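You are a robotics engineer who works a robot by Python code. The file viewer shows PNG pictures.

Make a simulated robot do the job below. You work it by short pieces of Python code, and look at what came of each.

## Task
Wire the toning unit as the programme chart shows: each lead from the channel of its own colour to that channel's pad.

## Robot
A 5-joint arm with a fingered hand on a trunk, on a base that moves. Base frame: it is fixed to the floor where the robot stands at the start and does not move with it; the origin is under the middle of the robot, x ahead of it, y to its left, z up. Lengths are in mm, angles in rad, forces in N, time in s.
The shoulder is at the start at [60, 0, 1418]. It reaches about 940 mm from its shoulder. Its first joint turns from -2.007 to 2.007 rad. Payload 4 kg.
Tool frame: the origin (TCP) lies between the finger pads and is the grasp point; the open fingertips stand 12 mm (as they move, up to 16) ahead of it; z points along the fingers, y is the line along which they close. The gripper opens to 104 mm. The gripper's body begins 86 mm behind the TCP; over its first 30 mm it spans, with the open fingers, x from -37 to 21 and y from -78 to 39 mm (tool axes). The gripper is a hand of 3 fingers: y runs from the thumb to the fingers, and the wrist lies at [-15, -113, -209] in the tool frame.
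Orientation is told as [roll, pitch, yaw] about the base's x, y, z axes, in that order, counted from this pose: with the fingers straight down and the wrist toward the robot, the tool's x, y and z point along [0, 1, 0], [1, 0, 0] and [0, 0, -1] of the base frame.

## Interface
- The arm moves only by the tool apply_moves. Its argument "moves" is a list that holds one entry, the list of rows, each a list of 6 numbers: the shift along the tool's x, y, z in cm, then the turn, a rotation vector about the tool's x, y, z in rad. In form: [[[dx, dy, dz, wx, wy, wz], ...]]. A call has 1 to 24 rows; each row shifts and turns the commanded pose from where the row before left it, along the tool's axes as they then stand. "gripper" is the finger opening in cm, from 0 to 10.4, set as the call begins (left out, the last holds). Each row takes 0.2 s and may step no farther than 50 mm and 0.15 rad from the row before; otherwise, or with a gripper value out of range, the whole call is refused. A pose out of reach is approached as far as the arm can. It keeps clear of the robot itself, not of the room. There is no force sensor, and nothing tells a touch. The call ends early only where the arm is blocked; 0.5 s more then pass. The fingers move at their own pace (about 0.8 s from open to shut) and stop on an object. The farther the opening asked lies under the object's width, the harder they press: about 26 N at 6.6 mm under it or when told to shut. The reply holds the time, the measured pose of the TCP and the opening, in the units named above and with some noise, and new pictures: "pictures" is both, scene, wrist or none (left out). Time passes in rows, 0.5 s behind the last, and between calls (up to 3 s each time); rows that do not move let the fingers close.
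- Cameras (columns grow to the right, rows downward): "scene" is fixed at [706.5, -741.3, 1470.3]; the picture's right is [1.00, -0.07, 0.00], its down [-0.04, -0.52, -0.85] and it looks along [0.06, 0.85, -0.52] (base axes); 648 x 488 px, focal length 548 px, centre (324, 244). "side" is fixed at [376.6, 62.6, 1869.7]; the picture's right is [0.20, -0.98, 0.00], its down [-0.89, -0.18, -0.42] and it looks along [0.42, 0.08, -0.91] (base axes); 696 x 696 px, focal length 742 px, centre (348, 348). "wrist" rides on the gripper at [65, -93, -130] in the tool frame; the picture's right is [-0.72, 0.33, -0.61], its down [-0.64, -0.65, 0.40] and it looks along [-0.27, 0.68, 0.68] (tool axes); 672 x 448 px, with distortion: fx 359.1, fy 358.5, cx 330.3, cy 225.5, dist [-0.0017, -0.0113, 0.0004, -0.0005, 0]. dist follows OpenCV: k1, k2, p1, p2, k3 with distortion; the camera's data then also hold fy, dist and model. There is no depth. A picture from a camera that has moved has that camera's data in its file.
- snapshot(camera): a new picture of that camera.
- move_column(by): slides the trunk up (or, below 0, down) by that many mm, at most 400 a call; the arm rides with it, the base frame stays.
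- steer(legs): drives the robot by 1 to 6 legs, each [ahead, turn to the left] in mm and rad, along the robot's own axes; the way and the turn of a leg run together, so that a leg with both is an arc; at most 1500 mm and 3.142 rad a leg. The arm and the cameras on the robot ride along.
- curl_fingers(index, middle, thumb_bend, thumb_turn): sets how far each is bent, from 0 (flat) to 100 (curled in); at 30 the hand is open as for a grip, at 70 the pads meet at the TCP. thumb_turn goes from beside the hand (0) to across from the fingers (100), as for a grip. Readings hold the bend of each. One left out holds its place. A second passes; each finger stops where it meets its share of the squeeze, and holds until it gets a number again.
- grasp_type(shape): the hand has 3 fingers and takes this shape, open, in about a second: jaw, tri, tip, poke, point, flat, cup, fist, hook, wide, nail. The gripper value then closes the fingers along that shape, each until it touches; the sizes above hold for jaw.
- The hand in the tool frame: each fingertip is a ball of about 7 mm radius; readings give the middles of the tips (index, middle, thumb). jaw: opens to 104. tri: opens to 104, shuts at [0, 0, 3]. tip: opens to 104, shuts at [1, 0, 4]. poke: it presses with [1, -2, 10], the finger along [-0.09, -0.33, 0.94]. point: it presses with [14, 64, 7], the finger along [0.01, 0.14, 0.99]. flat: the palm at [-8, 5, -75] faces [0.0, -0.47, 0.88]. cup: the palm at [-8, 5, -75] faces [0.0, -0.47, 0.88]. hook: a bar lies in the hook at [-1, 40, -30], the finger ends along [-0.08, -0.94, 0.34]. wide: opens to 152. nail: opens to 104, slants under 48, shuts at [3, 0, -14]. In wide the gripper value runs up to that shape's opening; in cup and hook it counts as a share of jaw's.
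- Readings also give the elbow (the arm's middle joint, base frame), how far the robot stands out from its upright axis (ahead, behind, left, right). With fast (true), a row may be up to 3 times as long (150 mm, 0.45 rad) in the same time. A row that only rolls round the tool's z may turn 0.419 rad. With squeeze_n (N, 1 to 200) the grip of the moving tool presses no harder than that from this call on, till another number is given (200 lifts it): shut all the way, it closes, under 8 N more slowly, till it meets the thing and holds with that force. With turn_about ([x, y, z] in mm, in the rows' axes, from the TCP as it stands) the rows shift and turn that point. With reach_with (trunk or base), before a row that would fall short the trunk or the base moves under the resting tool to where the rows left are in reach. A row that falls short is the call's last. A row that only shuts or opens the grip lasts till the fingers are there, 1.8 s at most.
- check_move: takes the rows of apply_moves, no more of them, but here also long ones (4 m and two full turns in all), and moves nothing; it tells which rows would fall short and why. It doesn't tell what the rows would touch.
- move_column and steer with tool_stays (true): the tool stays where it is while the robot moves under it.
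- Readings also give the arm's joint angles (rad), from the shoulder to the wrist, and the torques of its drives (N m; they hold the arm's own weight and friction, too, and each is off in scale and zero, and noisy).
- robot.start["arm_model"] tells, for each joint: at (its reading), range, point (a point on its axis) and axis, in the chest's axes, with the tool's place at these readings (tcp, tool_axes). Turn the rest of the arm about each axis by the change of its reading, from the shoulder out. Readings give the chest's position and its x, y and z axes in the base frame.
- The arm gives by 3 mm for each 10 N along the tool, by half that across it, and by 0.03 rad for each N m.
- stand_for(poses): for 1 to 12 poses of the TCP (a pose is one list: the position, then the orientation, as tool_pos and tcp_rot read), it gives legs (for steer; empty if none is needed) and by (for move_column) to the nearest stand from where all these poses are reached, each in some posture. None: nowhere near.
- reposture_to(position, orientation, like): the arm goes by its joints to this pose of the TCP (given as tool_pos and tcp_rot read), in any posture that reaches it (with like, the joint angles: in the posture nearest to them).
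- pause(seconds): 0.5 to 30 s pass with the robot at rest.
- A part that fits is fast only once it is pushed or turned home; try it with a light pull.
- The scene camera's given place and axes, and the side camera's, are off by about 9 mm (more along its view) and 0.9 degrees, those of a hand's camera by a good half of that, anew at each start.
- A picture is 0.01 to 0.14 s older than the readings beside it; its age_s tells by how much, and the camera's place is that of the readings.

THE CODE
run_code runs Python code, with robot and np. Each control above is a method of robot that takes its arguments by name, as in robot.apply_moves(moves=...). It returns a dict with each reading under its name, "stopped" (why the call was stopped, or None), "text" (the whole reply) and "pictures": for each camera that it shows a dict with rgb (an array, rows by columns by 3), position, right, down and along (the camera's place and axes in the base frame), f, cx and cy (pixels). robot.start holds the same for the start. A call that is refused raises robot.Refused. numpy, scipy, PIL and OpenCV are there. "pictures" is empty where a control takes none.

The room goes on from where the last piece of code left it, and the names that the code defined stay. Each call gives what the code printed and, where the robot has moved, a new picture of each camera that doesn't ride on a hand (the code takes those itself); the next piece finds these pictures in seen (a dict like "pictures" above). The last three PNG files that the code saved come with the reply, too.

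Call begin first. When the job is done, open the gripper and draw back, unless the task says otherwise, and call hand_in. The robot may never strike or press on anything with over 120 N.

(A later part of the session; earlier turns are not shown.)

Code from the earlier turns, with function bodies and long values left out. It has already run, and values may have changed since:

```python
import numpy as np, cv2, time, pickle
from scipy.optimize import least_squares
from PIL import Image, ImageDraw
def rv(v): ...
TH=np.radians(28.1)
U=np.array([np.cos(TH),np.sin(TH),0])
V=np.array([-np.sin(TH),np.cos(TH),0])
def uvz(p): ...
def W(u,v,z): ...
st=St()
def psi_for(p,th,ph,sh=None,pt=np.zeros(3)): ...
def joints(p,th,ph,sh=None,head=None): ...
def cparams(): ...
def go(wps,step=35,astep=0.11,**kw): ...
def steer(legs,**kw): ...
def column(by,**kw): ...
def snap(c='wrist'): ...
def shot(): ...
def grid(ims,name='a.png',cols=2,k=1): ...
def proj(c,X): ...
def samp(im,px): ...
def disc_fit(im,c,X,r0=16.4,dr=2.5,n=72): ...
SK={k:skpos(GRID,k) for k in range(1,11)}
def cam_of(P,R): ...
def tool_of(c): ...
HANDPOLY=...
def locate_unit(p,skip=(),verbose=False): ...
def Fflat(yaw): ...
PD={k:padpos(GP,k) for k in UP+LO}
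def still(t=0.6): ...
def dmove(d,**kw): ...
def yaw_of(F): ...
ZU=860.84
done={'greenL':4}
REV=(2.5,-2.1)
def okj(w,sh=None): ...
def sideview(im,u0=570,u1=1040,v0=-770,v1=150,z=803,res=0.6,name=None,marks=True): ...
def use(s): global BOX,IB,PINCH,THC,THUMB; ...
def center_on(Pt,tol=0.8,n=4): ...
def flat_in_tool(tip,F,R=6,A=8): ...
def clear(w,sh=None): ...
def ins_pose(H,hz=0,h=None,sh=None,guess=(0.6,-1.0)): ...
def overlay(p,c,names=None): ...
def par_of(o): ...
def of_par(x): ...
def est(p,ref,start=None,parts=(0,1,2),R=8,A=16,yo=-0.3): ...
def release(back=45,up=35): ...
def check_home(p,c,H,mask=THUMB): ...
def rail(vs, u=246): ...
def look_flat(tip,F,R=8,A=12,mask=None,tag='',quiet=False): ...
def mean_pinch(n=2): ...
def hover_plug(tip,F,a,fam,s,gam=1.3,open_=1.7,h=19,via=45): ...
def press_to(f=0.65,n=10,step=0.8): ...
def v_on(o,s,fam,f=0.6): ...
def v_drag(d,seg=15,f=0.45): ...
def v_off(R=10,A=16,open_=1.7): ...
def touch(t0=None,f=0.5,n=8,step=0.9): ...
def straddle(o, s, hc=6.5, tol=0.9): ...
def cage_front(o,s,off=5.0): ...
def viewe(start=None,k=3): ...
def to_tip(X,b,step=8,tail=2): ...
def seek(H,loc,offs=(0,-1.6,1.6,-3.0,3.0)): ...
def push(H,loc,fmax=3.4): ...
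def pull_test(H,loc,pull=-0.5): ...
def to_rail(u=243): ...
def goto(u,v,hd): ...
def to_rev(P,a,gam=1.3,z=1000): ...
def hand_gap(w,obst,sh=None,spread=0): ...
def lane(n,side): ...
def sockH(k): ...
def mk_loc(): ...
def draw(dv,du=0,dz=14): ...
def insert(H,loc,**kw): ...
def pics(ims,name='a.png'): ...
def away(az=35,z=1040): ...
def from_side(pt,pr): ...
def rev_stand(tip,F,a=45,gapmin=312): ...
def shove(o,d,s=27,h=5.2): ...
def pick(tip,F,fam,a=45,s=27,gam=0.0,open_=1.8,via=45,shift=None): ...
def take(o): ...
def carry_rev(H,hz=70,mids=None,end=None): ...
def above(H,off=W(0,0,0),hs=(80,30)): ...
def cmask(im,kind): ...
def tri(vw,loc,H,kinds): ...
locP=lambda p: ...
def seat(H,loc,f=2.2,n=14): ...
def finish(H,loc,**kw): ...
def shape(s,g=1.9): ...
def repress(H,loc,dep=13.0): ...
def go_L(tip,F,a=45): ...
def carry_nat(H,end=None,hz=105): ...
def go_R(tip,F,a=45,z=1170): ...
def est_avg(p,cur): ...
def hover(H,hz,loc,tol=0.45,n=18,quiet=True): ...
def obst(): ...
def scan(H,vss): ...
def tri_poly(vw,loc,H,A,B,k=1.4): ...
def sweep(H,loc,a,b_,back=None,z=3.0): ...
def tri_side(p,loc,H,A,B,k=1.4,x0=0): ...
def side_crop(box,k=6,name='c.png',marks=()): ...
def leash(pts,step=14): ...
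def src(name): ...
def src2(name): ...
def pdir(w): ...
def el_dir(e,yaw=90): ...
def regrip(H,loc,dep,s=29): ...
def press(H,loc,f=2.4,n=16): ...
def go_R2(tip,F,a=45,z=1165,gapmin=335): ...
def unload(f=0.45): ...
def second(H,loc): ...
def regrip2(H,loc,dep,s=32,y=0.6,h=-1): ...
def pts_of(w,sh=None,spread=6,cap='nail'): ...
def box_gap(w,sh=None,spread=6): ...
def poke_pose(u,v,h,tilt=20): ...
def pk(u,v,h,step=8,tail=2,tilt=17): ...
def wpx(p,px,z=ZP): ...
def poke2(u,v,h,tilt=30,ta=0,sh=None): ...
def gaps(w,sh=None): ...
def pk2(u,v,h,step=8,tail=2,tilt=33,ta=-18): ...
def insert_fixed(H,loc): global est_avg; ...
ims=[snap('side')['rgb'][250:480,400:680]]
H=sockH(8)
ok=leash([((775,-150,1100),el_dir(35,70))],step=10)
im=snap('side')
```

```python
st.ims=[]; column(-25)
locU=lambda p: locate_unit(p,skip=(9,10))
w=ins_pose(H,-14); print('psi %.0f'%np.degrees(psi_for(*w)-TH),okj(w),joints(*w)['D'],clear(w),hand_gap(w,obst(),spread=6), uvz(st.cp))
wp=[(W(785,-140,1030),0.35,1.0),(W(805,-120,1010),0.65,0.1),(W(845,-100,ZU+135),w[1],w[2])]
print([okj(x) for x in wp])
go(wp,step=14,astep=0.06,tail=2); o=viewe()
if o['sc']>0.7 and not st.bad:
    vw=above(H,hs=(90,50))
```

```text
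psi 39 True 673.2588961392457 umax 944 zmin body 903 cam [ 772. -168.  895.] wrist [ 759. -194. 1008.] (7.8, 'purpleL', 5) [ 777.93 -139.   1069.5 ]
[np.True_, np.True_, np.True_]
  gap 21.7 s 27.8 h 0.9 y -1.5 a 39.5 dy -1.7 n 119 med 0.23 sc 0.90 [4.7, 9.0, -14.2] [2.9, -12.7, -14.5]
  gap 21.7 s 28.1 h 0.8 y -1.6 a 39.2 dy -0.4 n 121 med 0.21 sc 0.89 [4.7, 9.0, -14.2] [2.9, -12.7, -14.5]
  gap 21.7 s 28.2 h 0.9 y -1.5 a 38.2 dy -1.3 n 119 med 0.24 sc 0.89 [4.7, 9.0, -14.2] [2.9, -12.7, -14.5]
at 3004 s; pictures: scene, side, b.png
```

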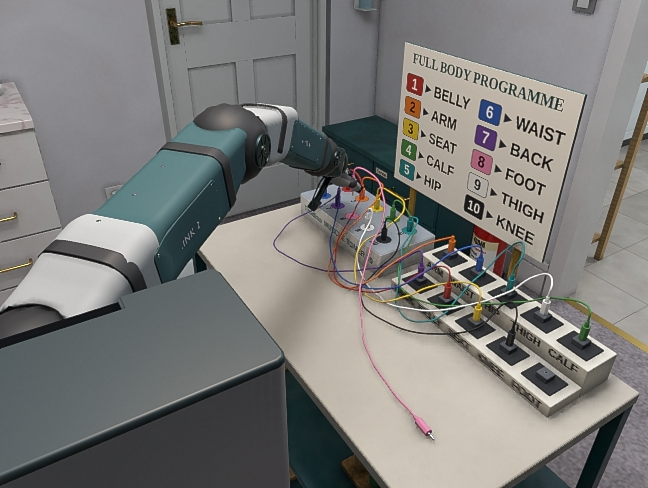

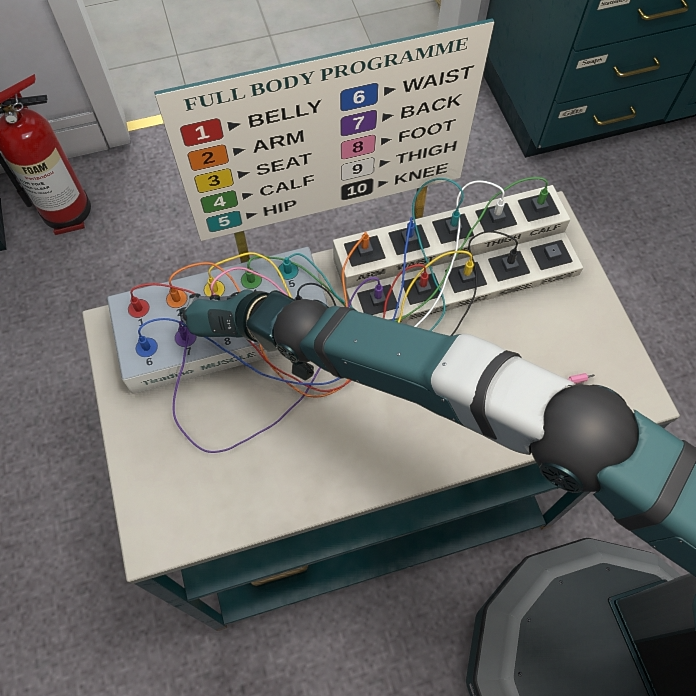

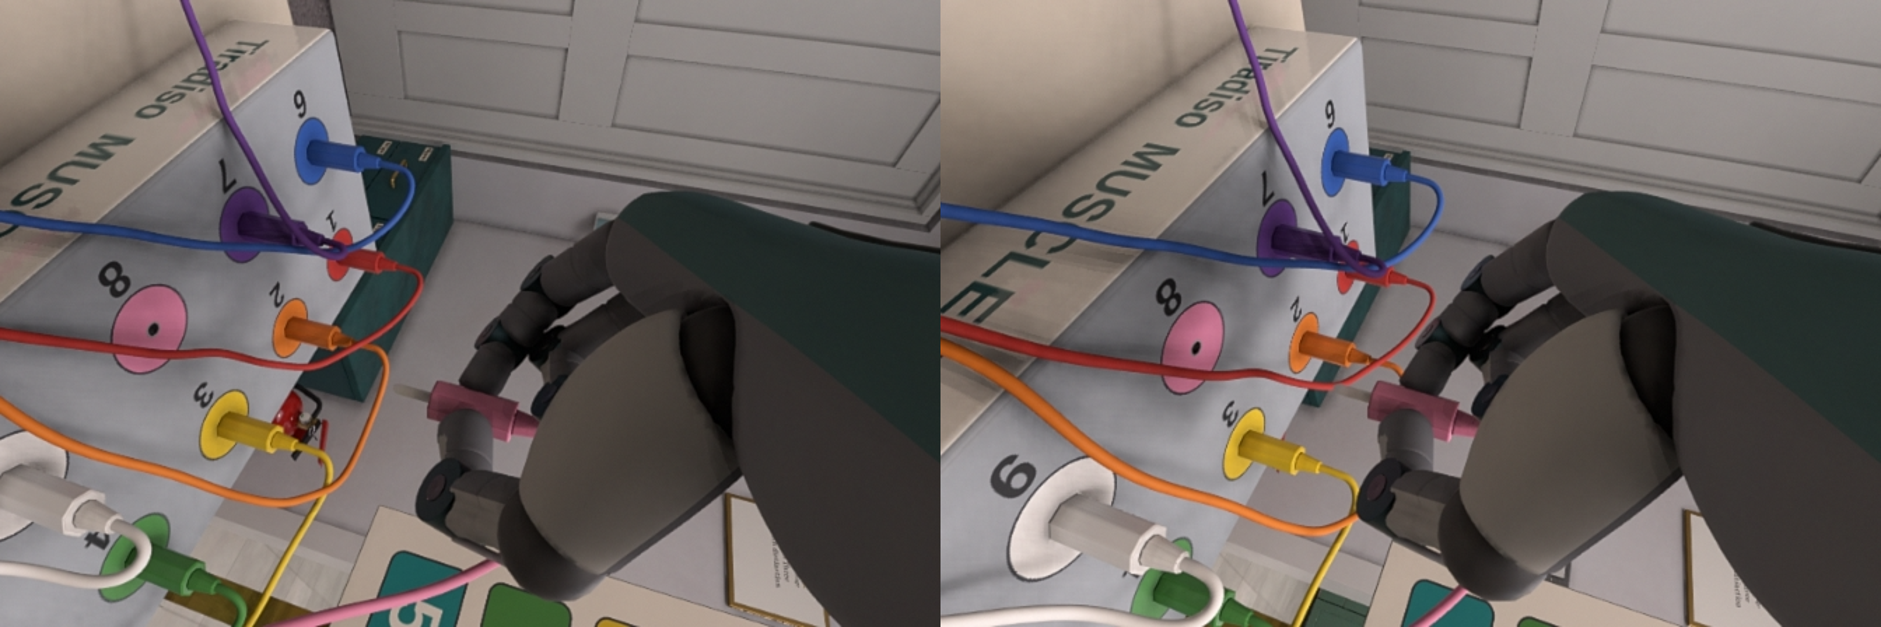

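```python
for d in ((-4,4,3),(13,-9,3)):
    w=ins_pose(H+W(*d)); print(d,okj(w),hand_gap(w,obst()))
p=shot(); r=locU(p); print(r[1:]); b=tool_of(r[0])[0]-st.cp; ims=[]
to_tip(H+W(-4,3,25),b); to_tip(H+W(-4,3,7),b); p=shot(); b=tool_of(locU(p)[0])[0]-st.cp; ims.append(p)
to_tip(H+W(-4,3,3),b); to_tip(H+W(13,-9,3),b,step=3); ims.append(shot()); still(2.5)
to_tip(H+W(0,0,4),b,step=4); still(1.0); ims.append(shot()); st.ims=[]; o=viewe()
grid([i['rgb'][130:400,120:430] for i in ims],'a.png',cols=3,k=2.0)
```

```text
(-4, 4, 3) True (15.2, 'purpleL', 5)
(13, -9, 3) True (4.3, 'whiteL', 1)
(7, np.float64(0.16965989555581018))
  gap 21.5 s 27.7 h 1.2 y -1.3 a 38.6 dy -4.3 n 122 med 0.32 sc 0.90 [4.7, 9.0, -14.2] [2.2, -12.5, -15.4]
at 3015 s; pictures: scene, side, a.png
```

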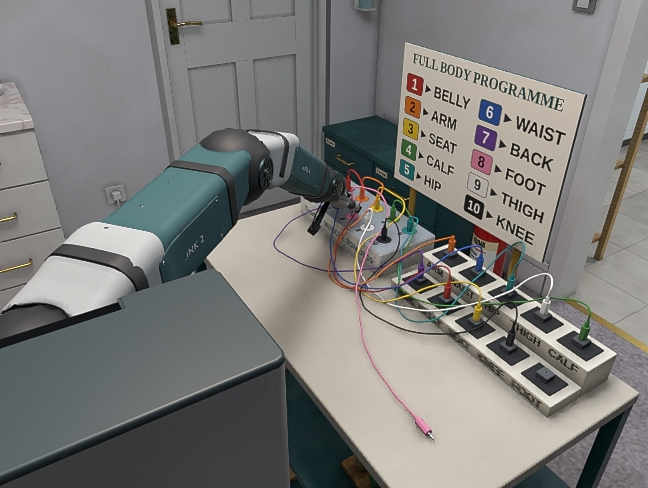

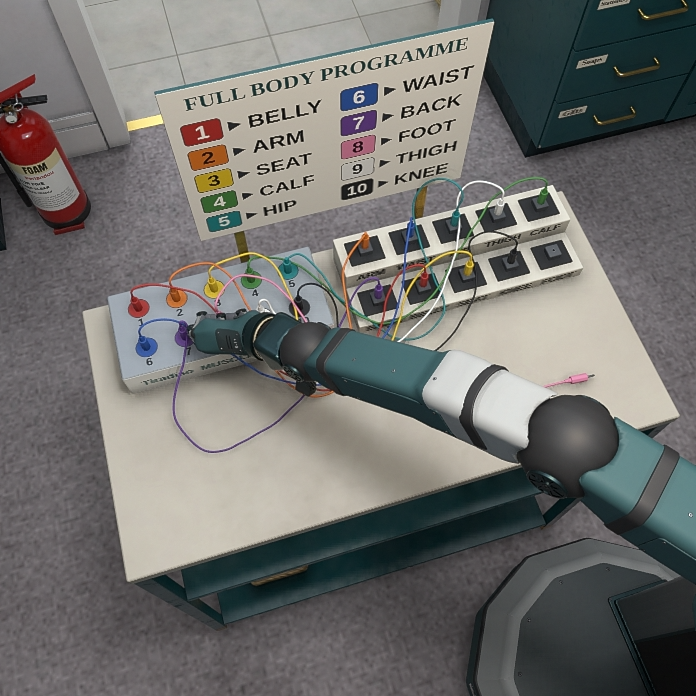

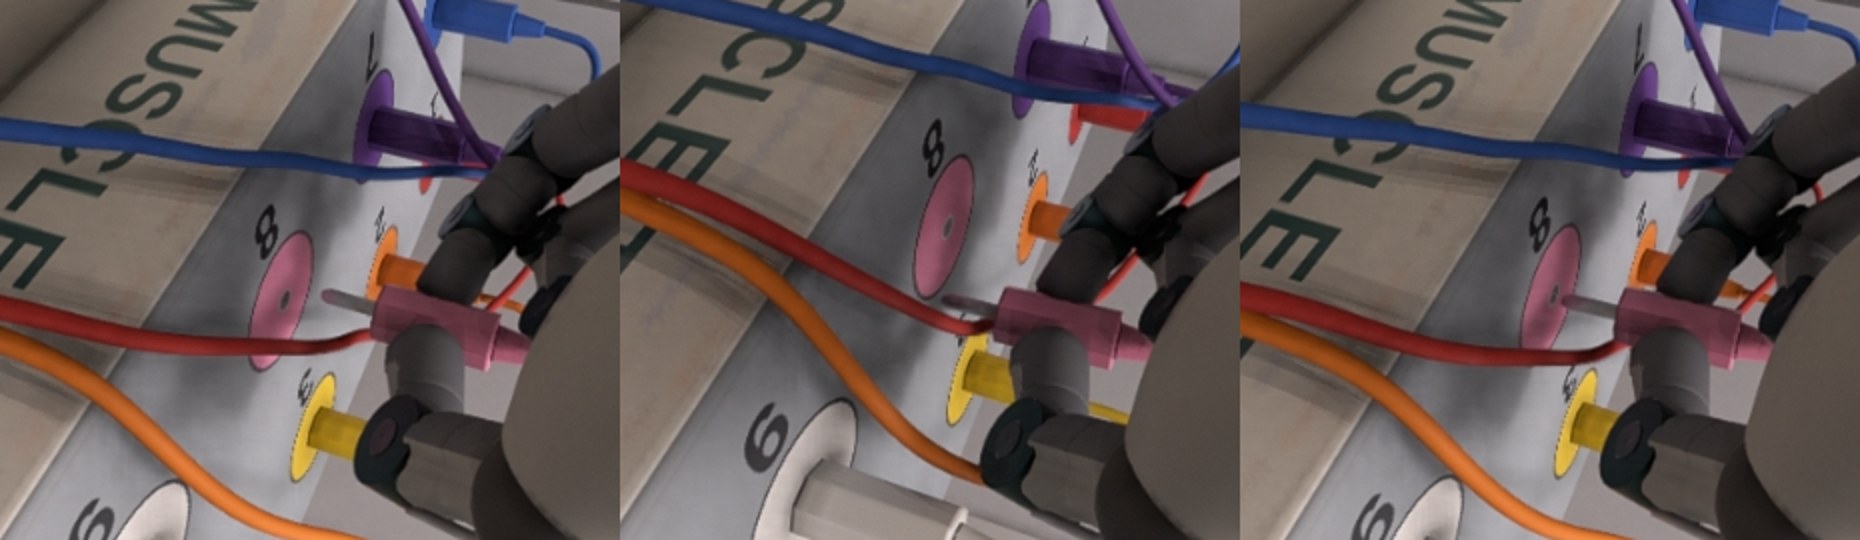

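```python
ok=insert(H,locU); print(ok); pics(st.ims,'a.png')
Image.fromarray(shot()['rgb']).resize((1344,896),Image.BICUBIC).save('b.png')
```

```text
poor fit hover 1.0 0.8 1.4 2.0 1.5 err [-1.4 -0.4  0.3] n0 tilt 0.3 s 27.7 h 1.1 y -1.3 a 38.7 dy -4.2 n 121 med 0.31 sc 0.88
no hover
False
at 3018 s; pictures: scene, side, a.png, b.png
```

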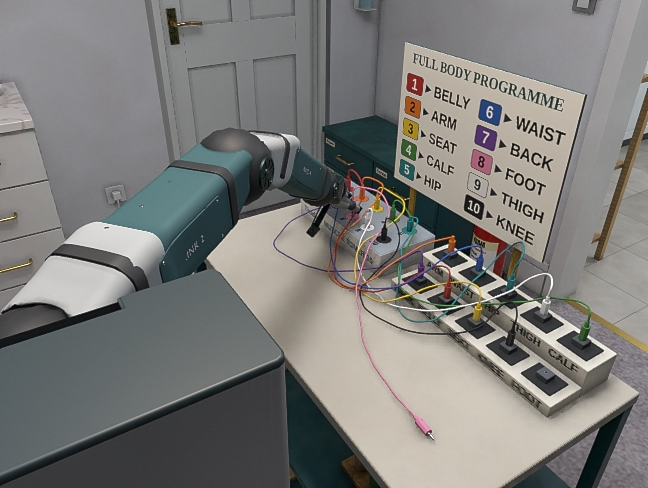

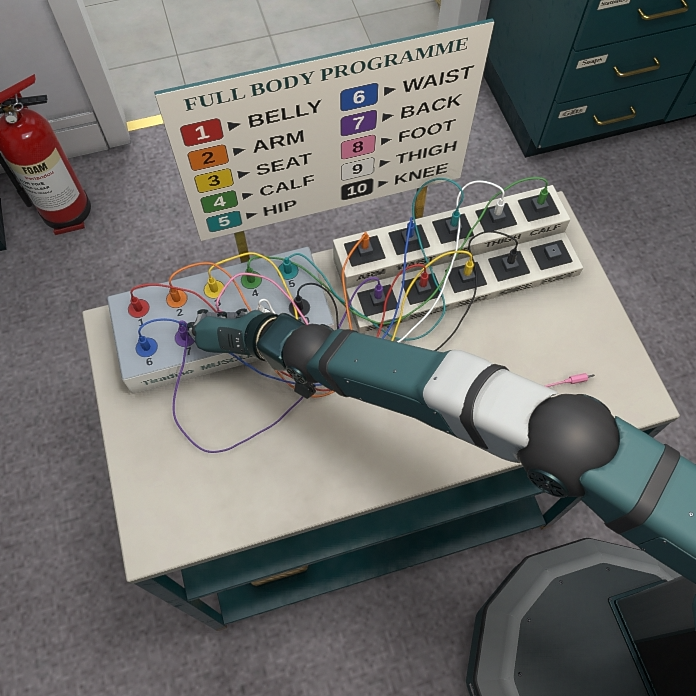

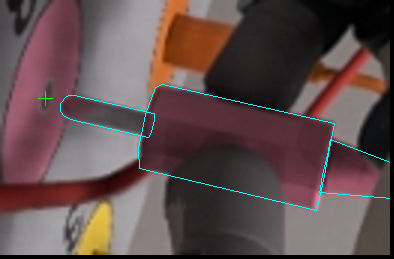

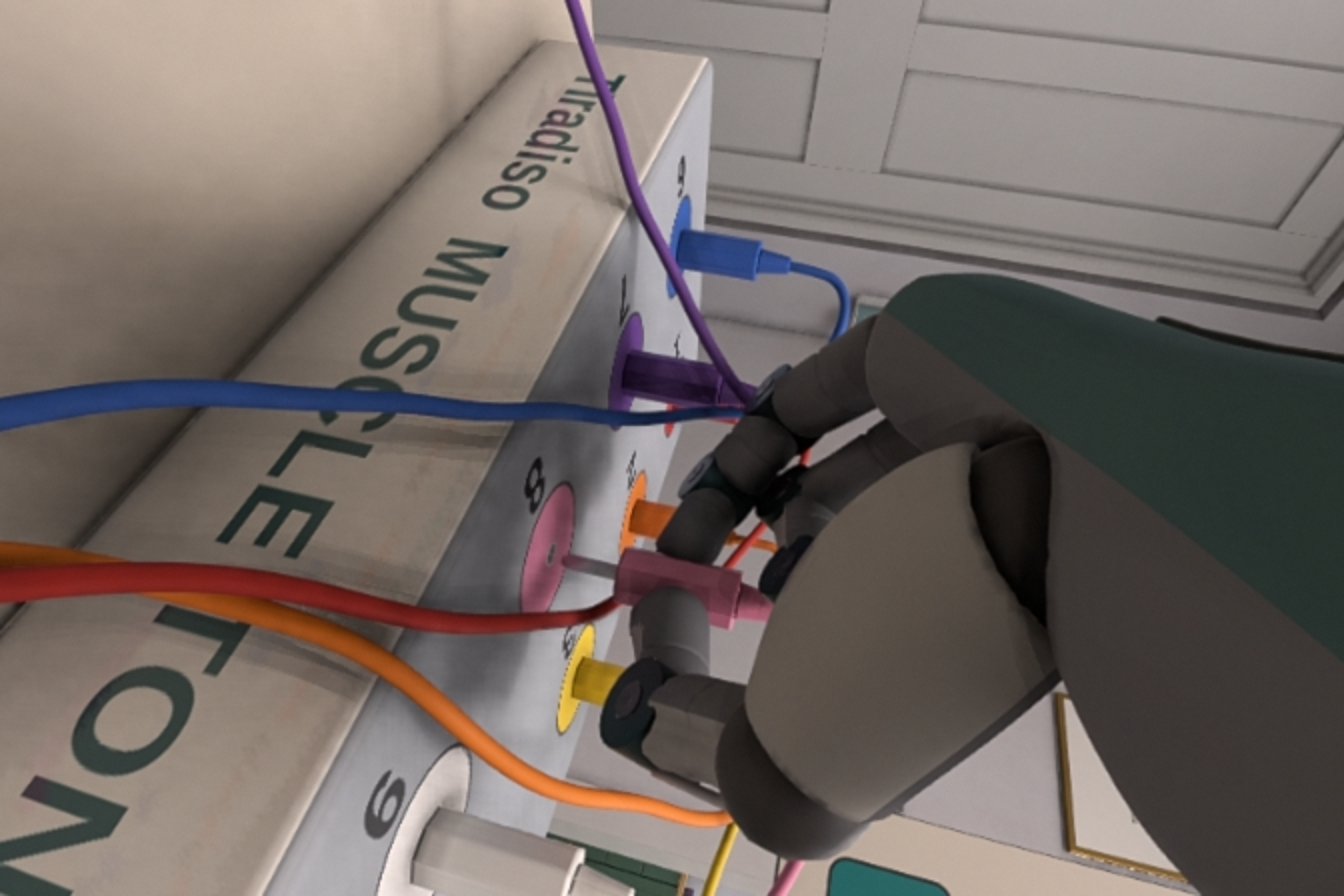

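```python
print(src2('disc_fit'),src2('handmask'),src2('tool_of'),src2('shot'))
p=shot(); c=cam_of(p['tp'],p['tR'])
for k in (1,2,3,6,7,8,9):
    o=disc_fit(p['rgb'],c,SK[k],dr=5); print(k,o and (uvz(o[0]-SK[k]).round(1),o[1],o[2]))
print(uvz(SK[8]-sockH(8)))
```

```text
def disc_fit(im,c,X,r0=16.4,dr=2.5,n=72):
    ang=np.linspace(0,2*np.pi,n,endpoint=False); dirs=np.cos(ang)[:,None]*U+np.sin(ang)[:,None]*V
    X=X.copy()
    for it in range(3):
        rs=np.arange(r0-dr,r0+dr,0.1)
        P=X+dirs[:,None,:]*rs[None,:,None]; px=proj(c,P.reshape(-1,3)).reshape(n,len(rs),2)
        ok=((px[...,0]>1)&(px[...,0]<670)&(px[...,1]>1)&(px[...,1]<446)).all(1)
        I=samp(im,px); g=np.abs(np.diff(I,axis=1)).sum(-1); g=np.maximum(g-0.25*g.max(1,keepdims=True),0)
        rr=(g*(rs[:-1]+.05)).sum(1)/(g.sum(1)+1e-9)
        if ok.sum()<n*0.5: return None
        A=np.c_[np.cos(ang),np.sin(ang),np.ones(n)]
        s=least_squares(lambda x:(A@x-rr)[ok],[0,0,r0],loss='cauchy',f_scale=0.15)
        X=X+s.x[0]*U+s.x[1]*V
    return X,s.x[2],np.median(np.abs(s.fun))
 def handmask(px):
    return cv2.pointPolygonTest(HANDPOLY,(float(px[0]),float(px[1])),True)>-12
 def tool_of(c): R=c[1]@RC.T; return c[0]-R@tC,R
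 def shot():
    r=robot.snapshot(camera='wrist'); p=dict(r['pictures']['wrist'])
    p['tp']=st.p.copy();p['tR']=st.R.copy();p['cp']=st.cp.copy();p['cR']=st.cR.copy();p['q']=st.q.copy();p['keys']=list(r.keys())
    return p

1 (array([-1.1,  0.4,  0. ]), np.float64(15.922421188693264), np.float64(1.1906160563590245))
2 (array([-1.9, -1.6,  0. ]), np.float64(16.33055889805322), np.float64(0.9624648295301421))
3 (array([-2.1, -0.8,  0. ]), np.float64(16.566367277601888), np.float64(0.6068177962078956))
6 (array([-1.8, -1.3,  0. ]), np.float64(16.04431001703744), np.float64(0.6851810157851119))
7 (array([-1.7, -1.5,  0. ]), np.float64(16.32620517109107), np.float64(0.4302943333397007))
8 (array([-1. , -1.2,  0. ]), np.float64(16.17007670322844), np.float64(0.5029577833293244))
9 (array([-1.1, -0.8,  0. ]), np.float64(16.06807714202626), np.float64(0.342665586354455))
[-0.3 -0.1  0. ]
at 3018 s; pictures: none, as the robot has not moved
```

```python
def locate_unit2(p,skip=(),dbg=False):
    c0=cam_of(p['tp'],p['tR']); d=np.zeros(6); cf=lambda d:(c0[0]+d[:3],rv(d[3:])@c0[1]); im=p['rgb']
    ang=np.linspace(0,2*np.pi,60,endpoint=False); dirs=np.cos(ang)[:,None]*U+np.sin(ang)[:,None]*V
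    M=np.zeros((448,672),np.uint8); cv2.fillPoly(M,[HANDPOLY.reshape(-1,2).astype(np.int32)],1)
    plugged=[v for v in done.values() if isinstance(v,int)]
    for k in plugged:
        X=np.vstack([SK[k]+7.5*dirs[::5]+[0,0,z] for z in (0,26)]+[SK[k]+[[0,0,40]]])
        if (((X-c0[0])@c0[1])[:,2]>20).all(): cv2.fillConvexPoly(M,cv2.convexHull(np.clip(proj(c0,X),-2000,2000).astype(np.int32)),1)
    M=cv2.dilate(M,np.ones((5,5),np.uint8)); n_=0
    for rng in (5,3,2.2,2.2):
        c=cf(d); Xs=[];E=[];N=[]
        for k,X0 in SK.items():
            if k in skip or ((X0-c[0])@c[1])[2]<45: continue
            X=X0+16.3*dirs; q=proj(c,X); t=np.roll(q,-1,0)-np.roll(q,1,0); nn=np.c_[t[:,1],-t[:,0]]; nn/=np.linalg.norm(nn,axis=1)[:,None]+1e-9
            ok=(q[:,0]>8)&(q[:,0]<663)&(q[:,1]>8)&(q[:,1]<439)
            if ok.sum()<5: continue
            X,q,nn=X[ok],q[ok],nn[ok]; ok=M[q[:,1].round().astype(int),q[:,0].round().astype(int)]==0
            if ok.sum()<5: continue
            X,q,nn=X[ok],q[ok],nn[ok]; s=np.arange(-rng,rng+.01,0.2)
            I=samp(im,q[:,None,:]+s[None,:,None]*nn[:,None,:]); g=np.abs(np.diff(I,axis=1)).sum(-1); mx=g.max(1); g=np.maximum(g-0.3*mx[:,None],0)
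            e=(g*(s[:-1]+.1)).sum(1)/(g.sum(1)+1e-9); ok=mx>2.0
            Xs.append(X[ok]);E.append((q+e[:,None]*nn)[ok]);N.append(nn[ok])
        if not Xs: return c0,0,9
        X,E,N=np.vstack(Xs),np.vstack(E),np.vstack(N)
        def f(d):
            r=((proj(cf(d),X)-E)*N).sum(1)/0.4; r=np.sign(r)*np.sqrt(np.log1p(r*r))*0.5
            return np.r_[r,d[:3]/2,d[3:]/0.003]
        d=least_squares(f,d,x_scale=[1,1,1,.003,.003,.003]).x
    r=np.abs(((proj(cf(d),X)-E)*N).sum(1))
    if dbg:
        I=Image.fromarray(im).resize((672*4,448*4),Image.BICUBIC); D=ImageDraw.Draw(I)
        for q,rr in zip(proj(cf(d),X),r): x,y=(q+.5)*4; D.ellipse((x-1.5,y-1.5,x+1.5,y+1.5),fill='lime' if rr<0.6 else 'red')
        x,y=(proj(cf(d),H)[0]+.5)*4; D.line((x-7,y,x+7,y),fill='cyan'); D.line((x,y-7,x,y+7),fill='cyan'); I.crop((700,350,1700,1790)).save('a.png')
    return cf(d),int((r<0.6).sum()),np.median(r)
p=shot(); r=locate_unit2(p,dbg=True); print(r[1:],uvz(tool_of(r[0])[0]-p['tp']))
for q in vw:
    a=locU(q); b=locate_unit2(q); print(a[1:],b[1:],uvz(tool_of(a[0])[0]-q['tp']).round(2),uvz(tool_of(b[0])[0]-q['tp']).round(2))
```

```text
(207, np.float64(0.2452635960238515)) [0.78 1.08 0.15]
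(7, np.float64(0.0813439468965953)) (279, np.float64(0.2986043221094553)) [-0.19  0.35  0.43] [0.04 0.42 0.64]
(7, np.float64(0.09286872558723758)) (270, np.float64(0.2463941565566782)) [ 0.11  0.49 -0.46] [-0.9   0.12  0.25]
at 3018 s; pictures: a.png
```

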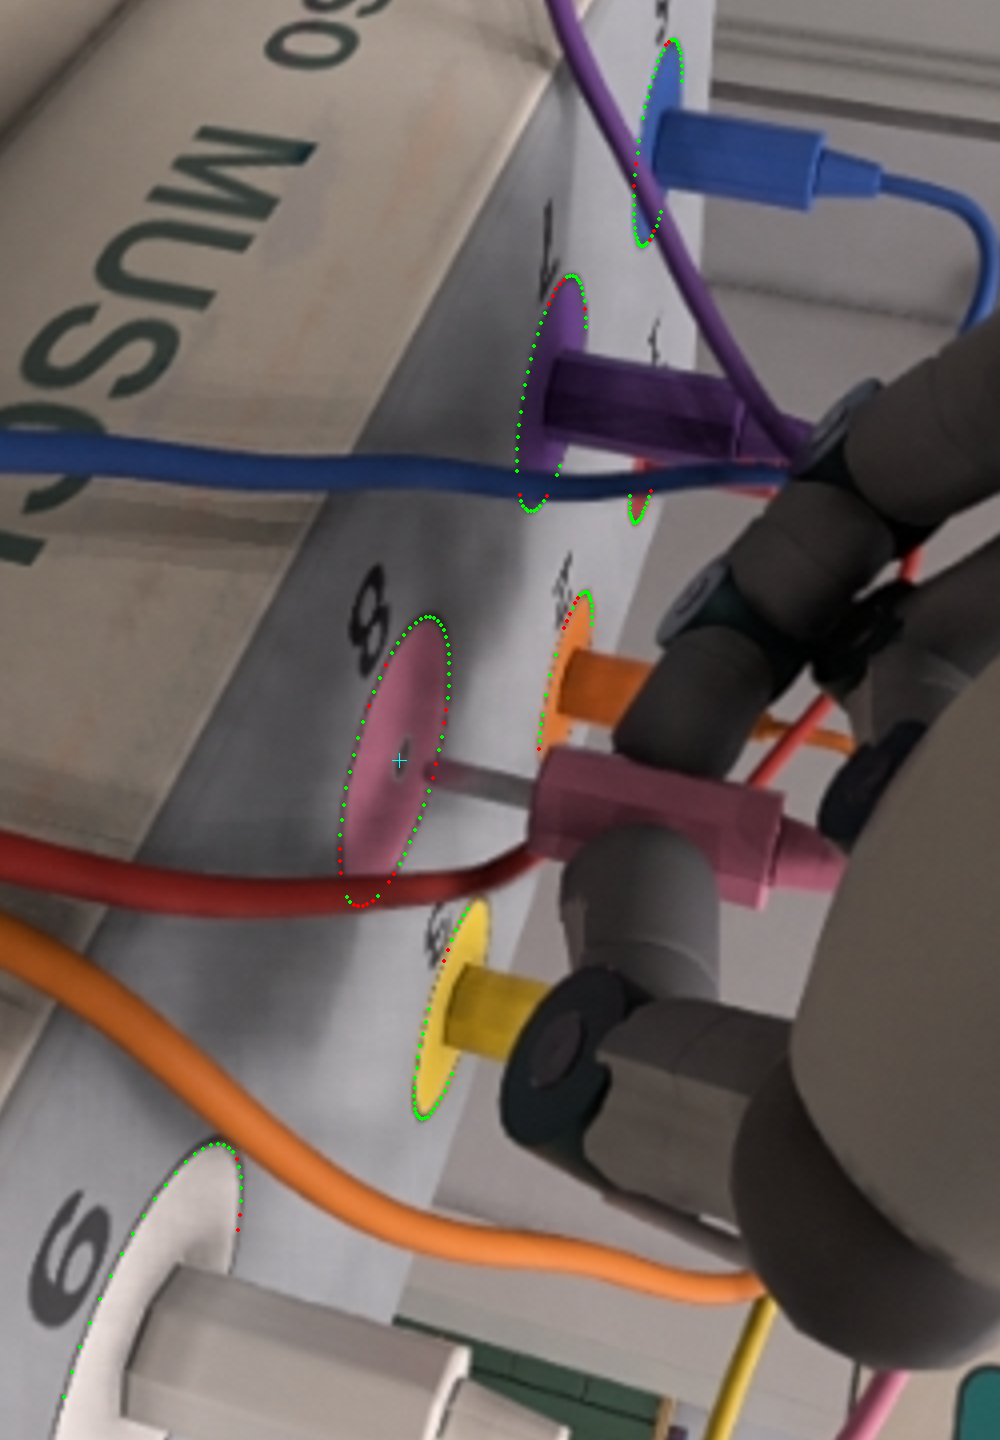

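```python
ok=insert(H,locate_unit2); print(ok); pics(st.ims,'a.png')
Image.fromarray(shot()['rgb']).resize((1344,896),Image.BICUBIC).save('b.png')
```

```text
hover 0.9 0.4 err [-0.3 -0.3 -0.8] n208 tilt 0.3 s 27.7 h 1.2 y -1.3 a 38.7 dy -4.2 n 121 med 0.31 sc 0.89
off 0.0: depth 2.6 force 0.27 slip [-0.   0.1  0.3] steps 4
push 3.4/0.4 4.9/0.5 5.3/0.7 5.7/0.8 7.1/0.7 8.0/0.7 8.6/0.9 8.9/0.8 9.7/1.0 9.8/1.2 10.1/1.6 11.0/1.7 11.0/1.9 11.5/2.0 13.8/1.7 14.3/1.8 14.9/1.7 15.9/1.8 16.0/1.9 16.2/2.5 slip [ 0.3 -0.2  2. ] xy [0.4 1. ]
pull -1.04 hand depth 13.6 113
seat 15.0/1.0 15.0/1.0 15.2/1.3 15.4/1.6 15.7/1.8 15.5/2.1 15.8/2.2 left 0.26
depth 13.8 tilt 0.5 n 69 med 0.07
True
at 3055 s; pictures: scene, side, a.png, b.png
```

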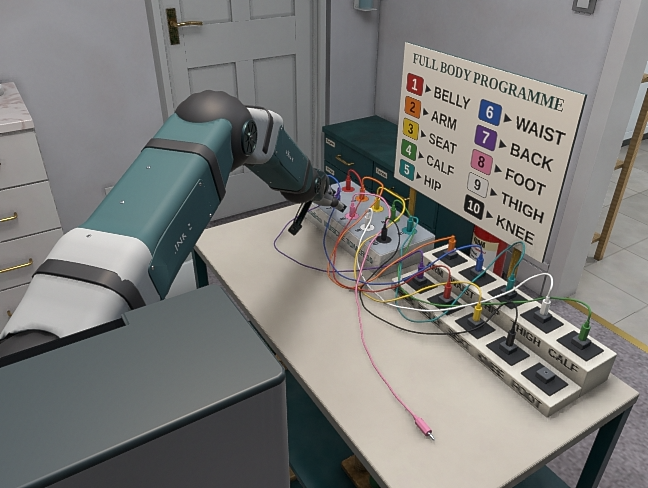

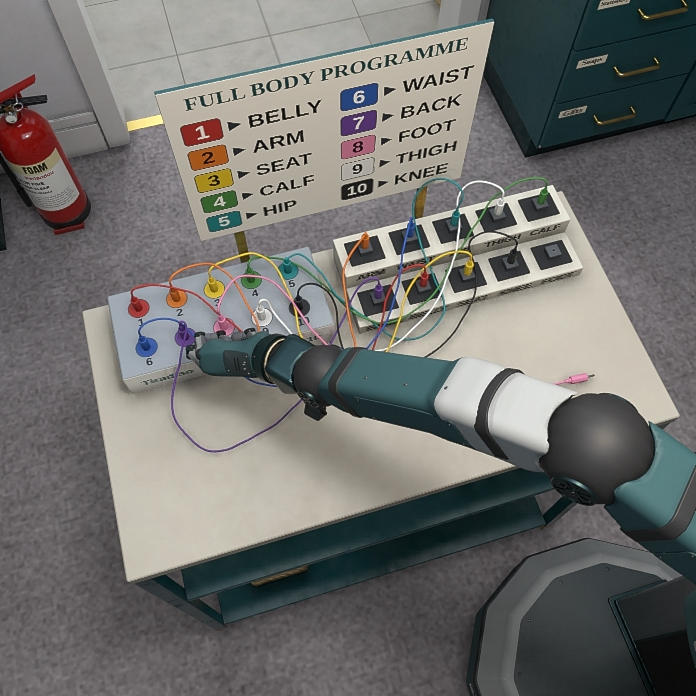

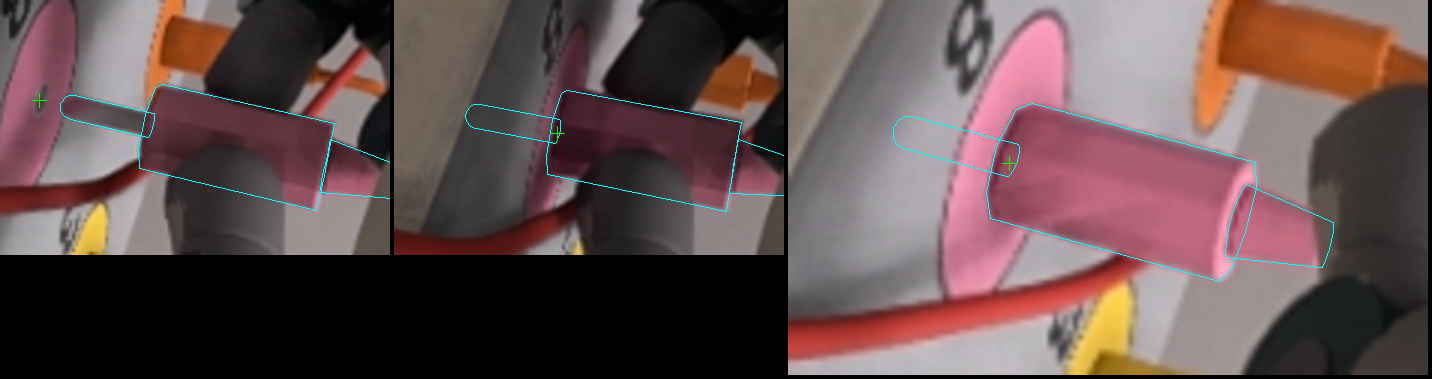

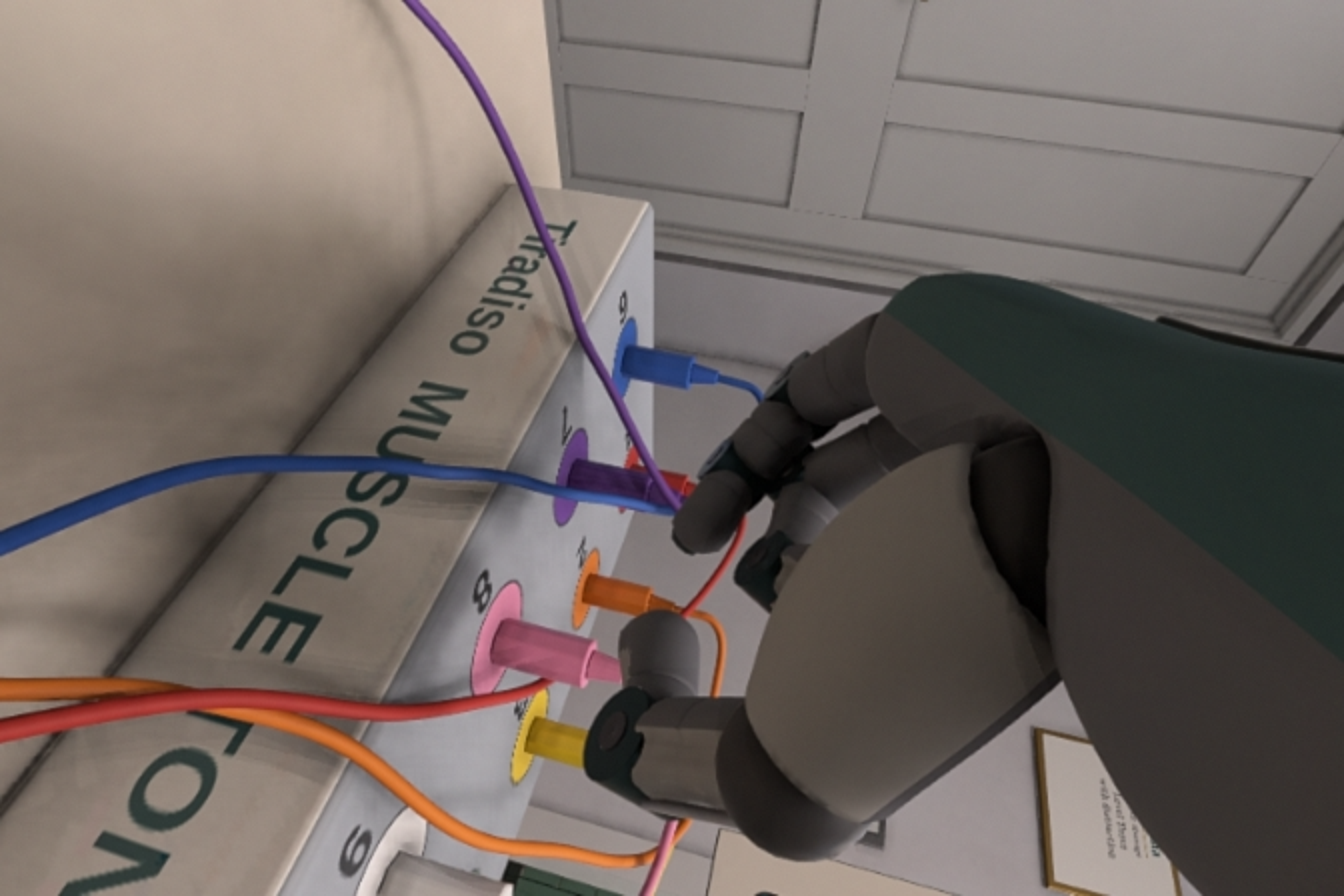

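```python
done['pinkL']=8
away(az=48)
side_crop((510,340,640,420),k=8,name='a.png')
```

```text
at 3059 s; pictures: scene, side, a.png
```

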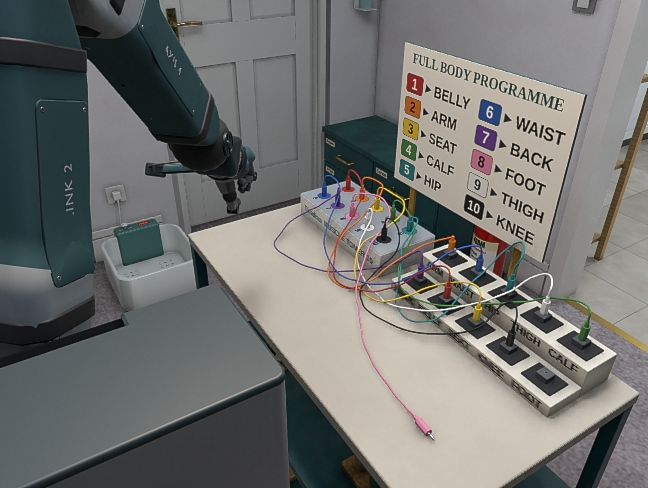

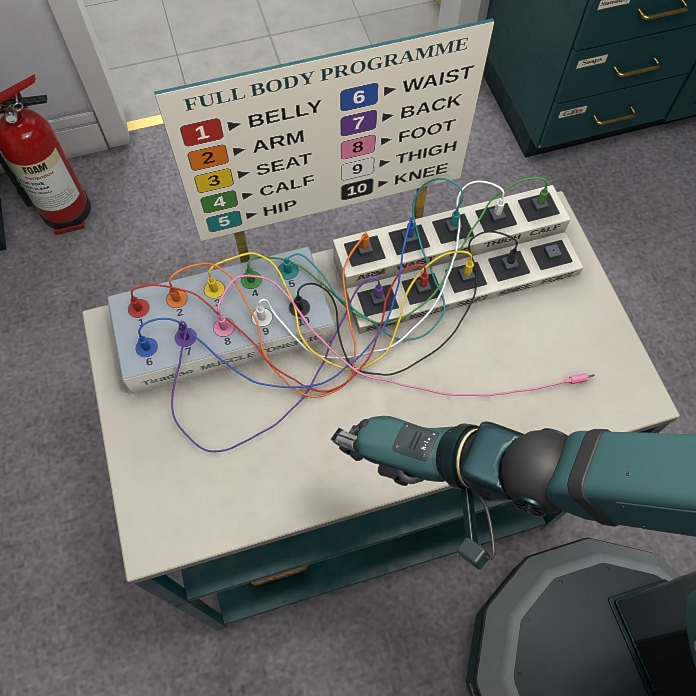

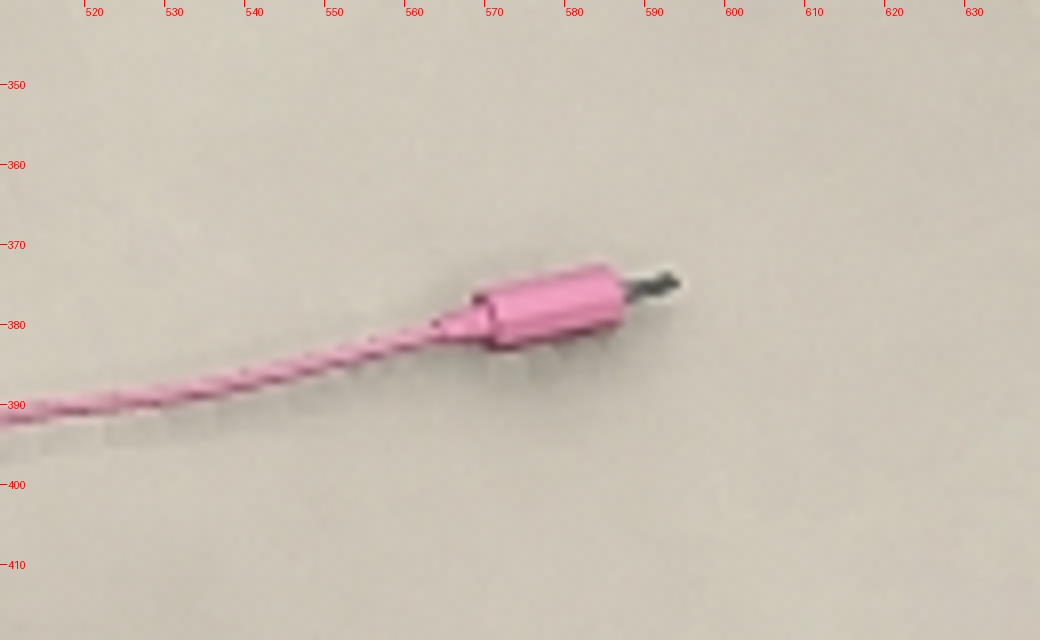

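```python
tip,F=from_side((594.5,374.5),(564,380.8)); print(uvz(tip),np.degrees(yaw_of(F)))
F2=Fflat(yaw_of(F)+np.radians(3))
go_R2(tip,F2,gapmin=322)
ok=(not st.bad) and pick(tip,F,REV,s=29); print(ok); pics(st.ims,'a.png')
H=PD['FOOT']
if ok:
    w=ins_pose(H,-14); print(hand_gap(w,obst(),spread=6),clear(w),joints(*w)['D'])
```

```text
[ 687.98 -631.4   806.1 ] -94.71125392092057
stand [ 309. -900.   42.] rho 605 gap 326
base [ 241.24 -965.99 1123.7 ] head 89.7 []
base [ 312.83 -897.32 1124.3 ] head 44.4 []
skew -3.1 ok True
seen [ 687.7 -629.7] yaw -95.0 s 30.0 h 22.7 y 14.8 a 45.0 dy 2.2 n 107 med 0.30 sc 0.76
touch 5.4/0.08 2.4/0.03 1.6/0.08 1.3/-0.52 1.2/-0.69 1.3/-1.32
down [ 685.1 -630.6] yaw -103.5 s 31.2 h 1.5 y -2.2 a 45.0 dy 12.1 n 131 med 0.21 sc 0.80
  gap 23.3 s 32.1 h 1.5 y -1.1 a 43.7 dy 4.8 n 123 med 0.30 sc 0.88 [2.7, 11.0, -14.2] [3.3, -12.3, -14.9]
  gap 20.9 s 32.0 h 0.9 y -1.2 a 42.1 dy -1.9 n 126 med 0.26 sc 0.89 [4.0, 9.3, -13.7] [2.0, -11.6, -16.1]
True
(15.0, 'blackR', 6) umax 939 zmin body 892 cam [ 750. -678.  886.] wrist [ 734. -700. 1000.] 441.7254574805034
at 3092 s; pictures: scene, side, a.png
```

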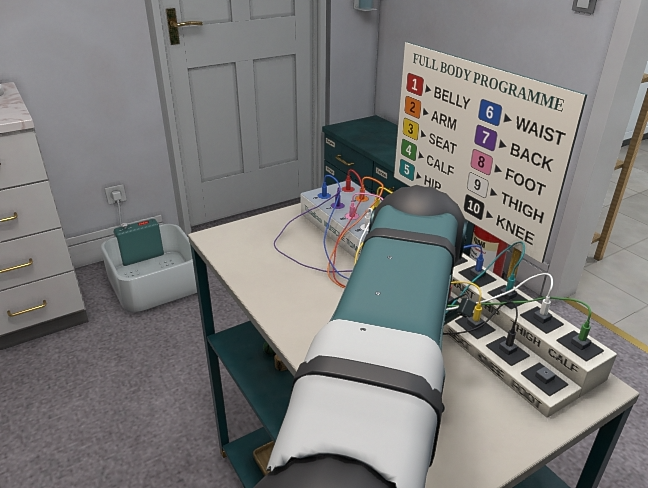

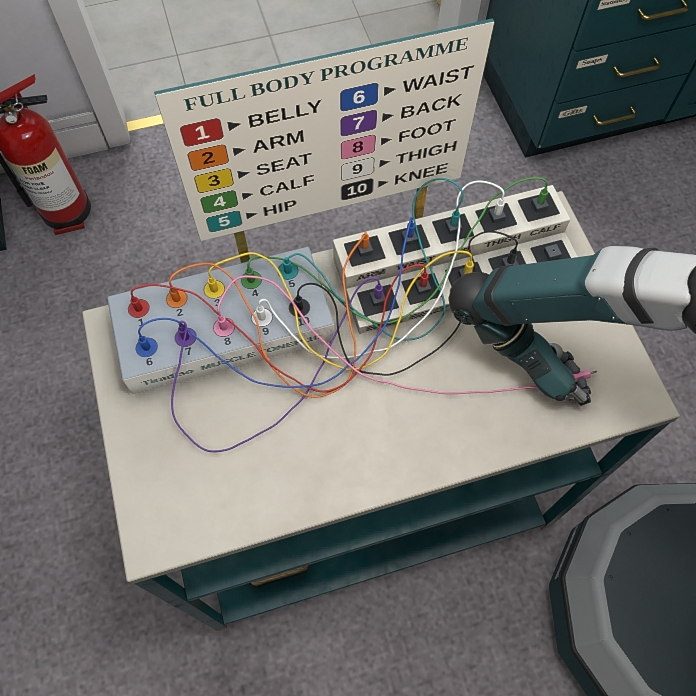

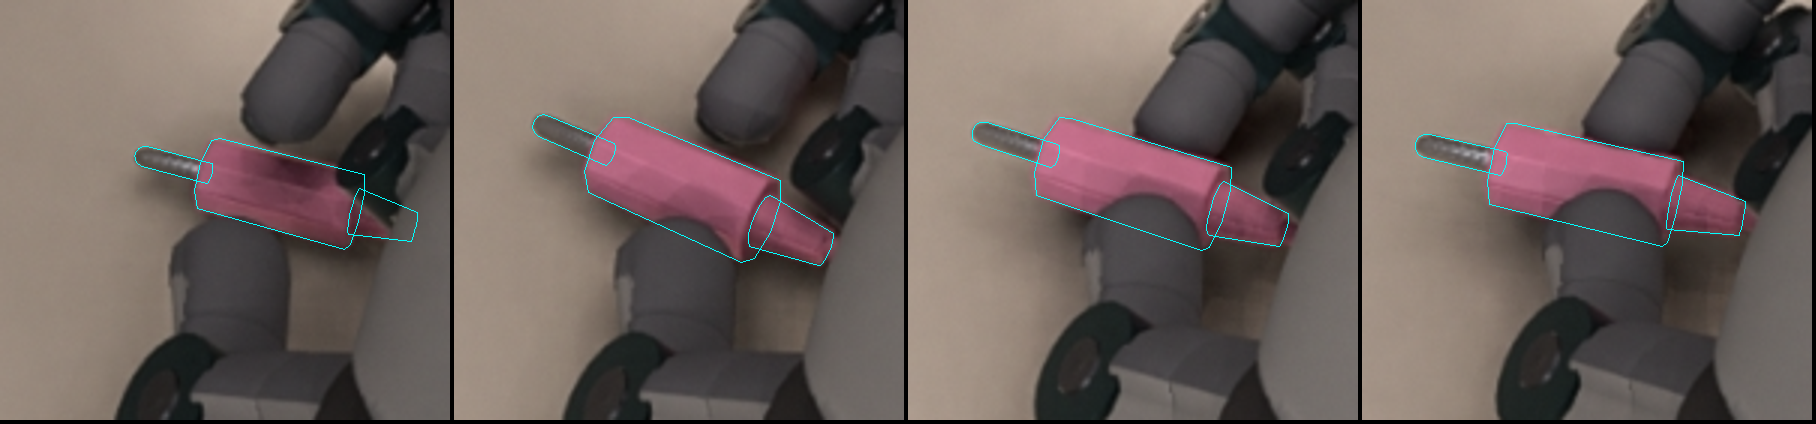

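```python
ok=carry_rev(H,end=(825,-595)); print(ok)
if ok: 
    go([ins_pose(H+W(-15,25,0),85)],step=10,tail=2); o=viewe(); vw=above(H,hs=(60,25))
```

```text
psi 23 True 442 umax 939 zmin body 892 cam [ 750. -678.  886.] wrist [ 734. -700. 1000.]
  gap 21.4 s 32.9 h 1.1 y -1.2 a 42.7 dy -2.7 n 126 med 0.29 sc 0.95 [3.8, 9.8, -12.8] [3.5, -11.6, -16.5]
True
  gap 20.8 s 32.9 h 0.9 y -1.2 a 42.4 dy -3.4 n 128 med 0.31 sc 0.93 [5.3, 9.2, -13.3] [3.5, -11.6, -16.5]
  gap 20.8 s 32.9 h 1.0 y -1.3 a 41.8 dy -3.9 n 128 med 0.33 sc 0.93 [5.3, 9.2, -13.3] [3.5, -11.6, -16.5]
  gap 20.8 s 33.1 h 0.8 y -1.4 a 42.8 dy -3.2 n 125 med 0.43 sc 0.74 [5.3, 9.2, -13.3] [3.5, -11.6, -16.5]
at 3106 s; pictures: scene, side, b.png
```

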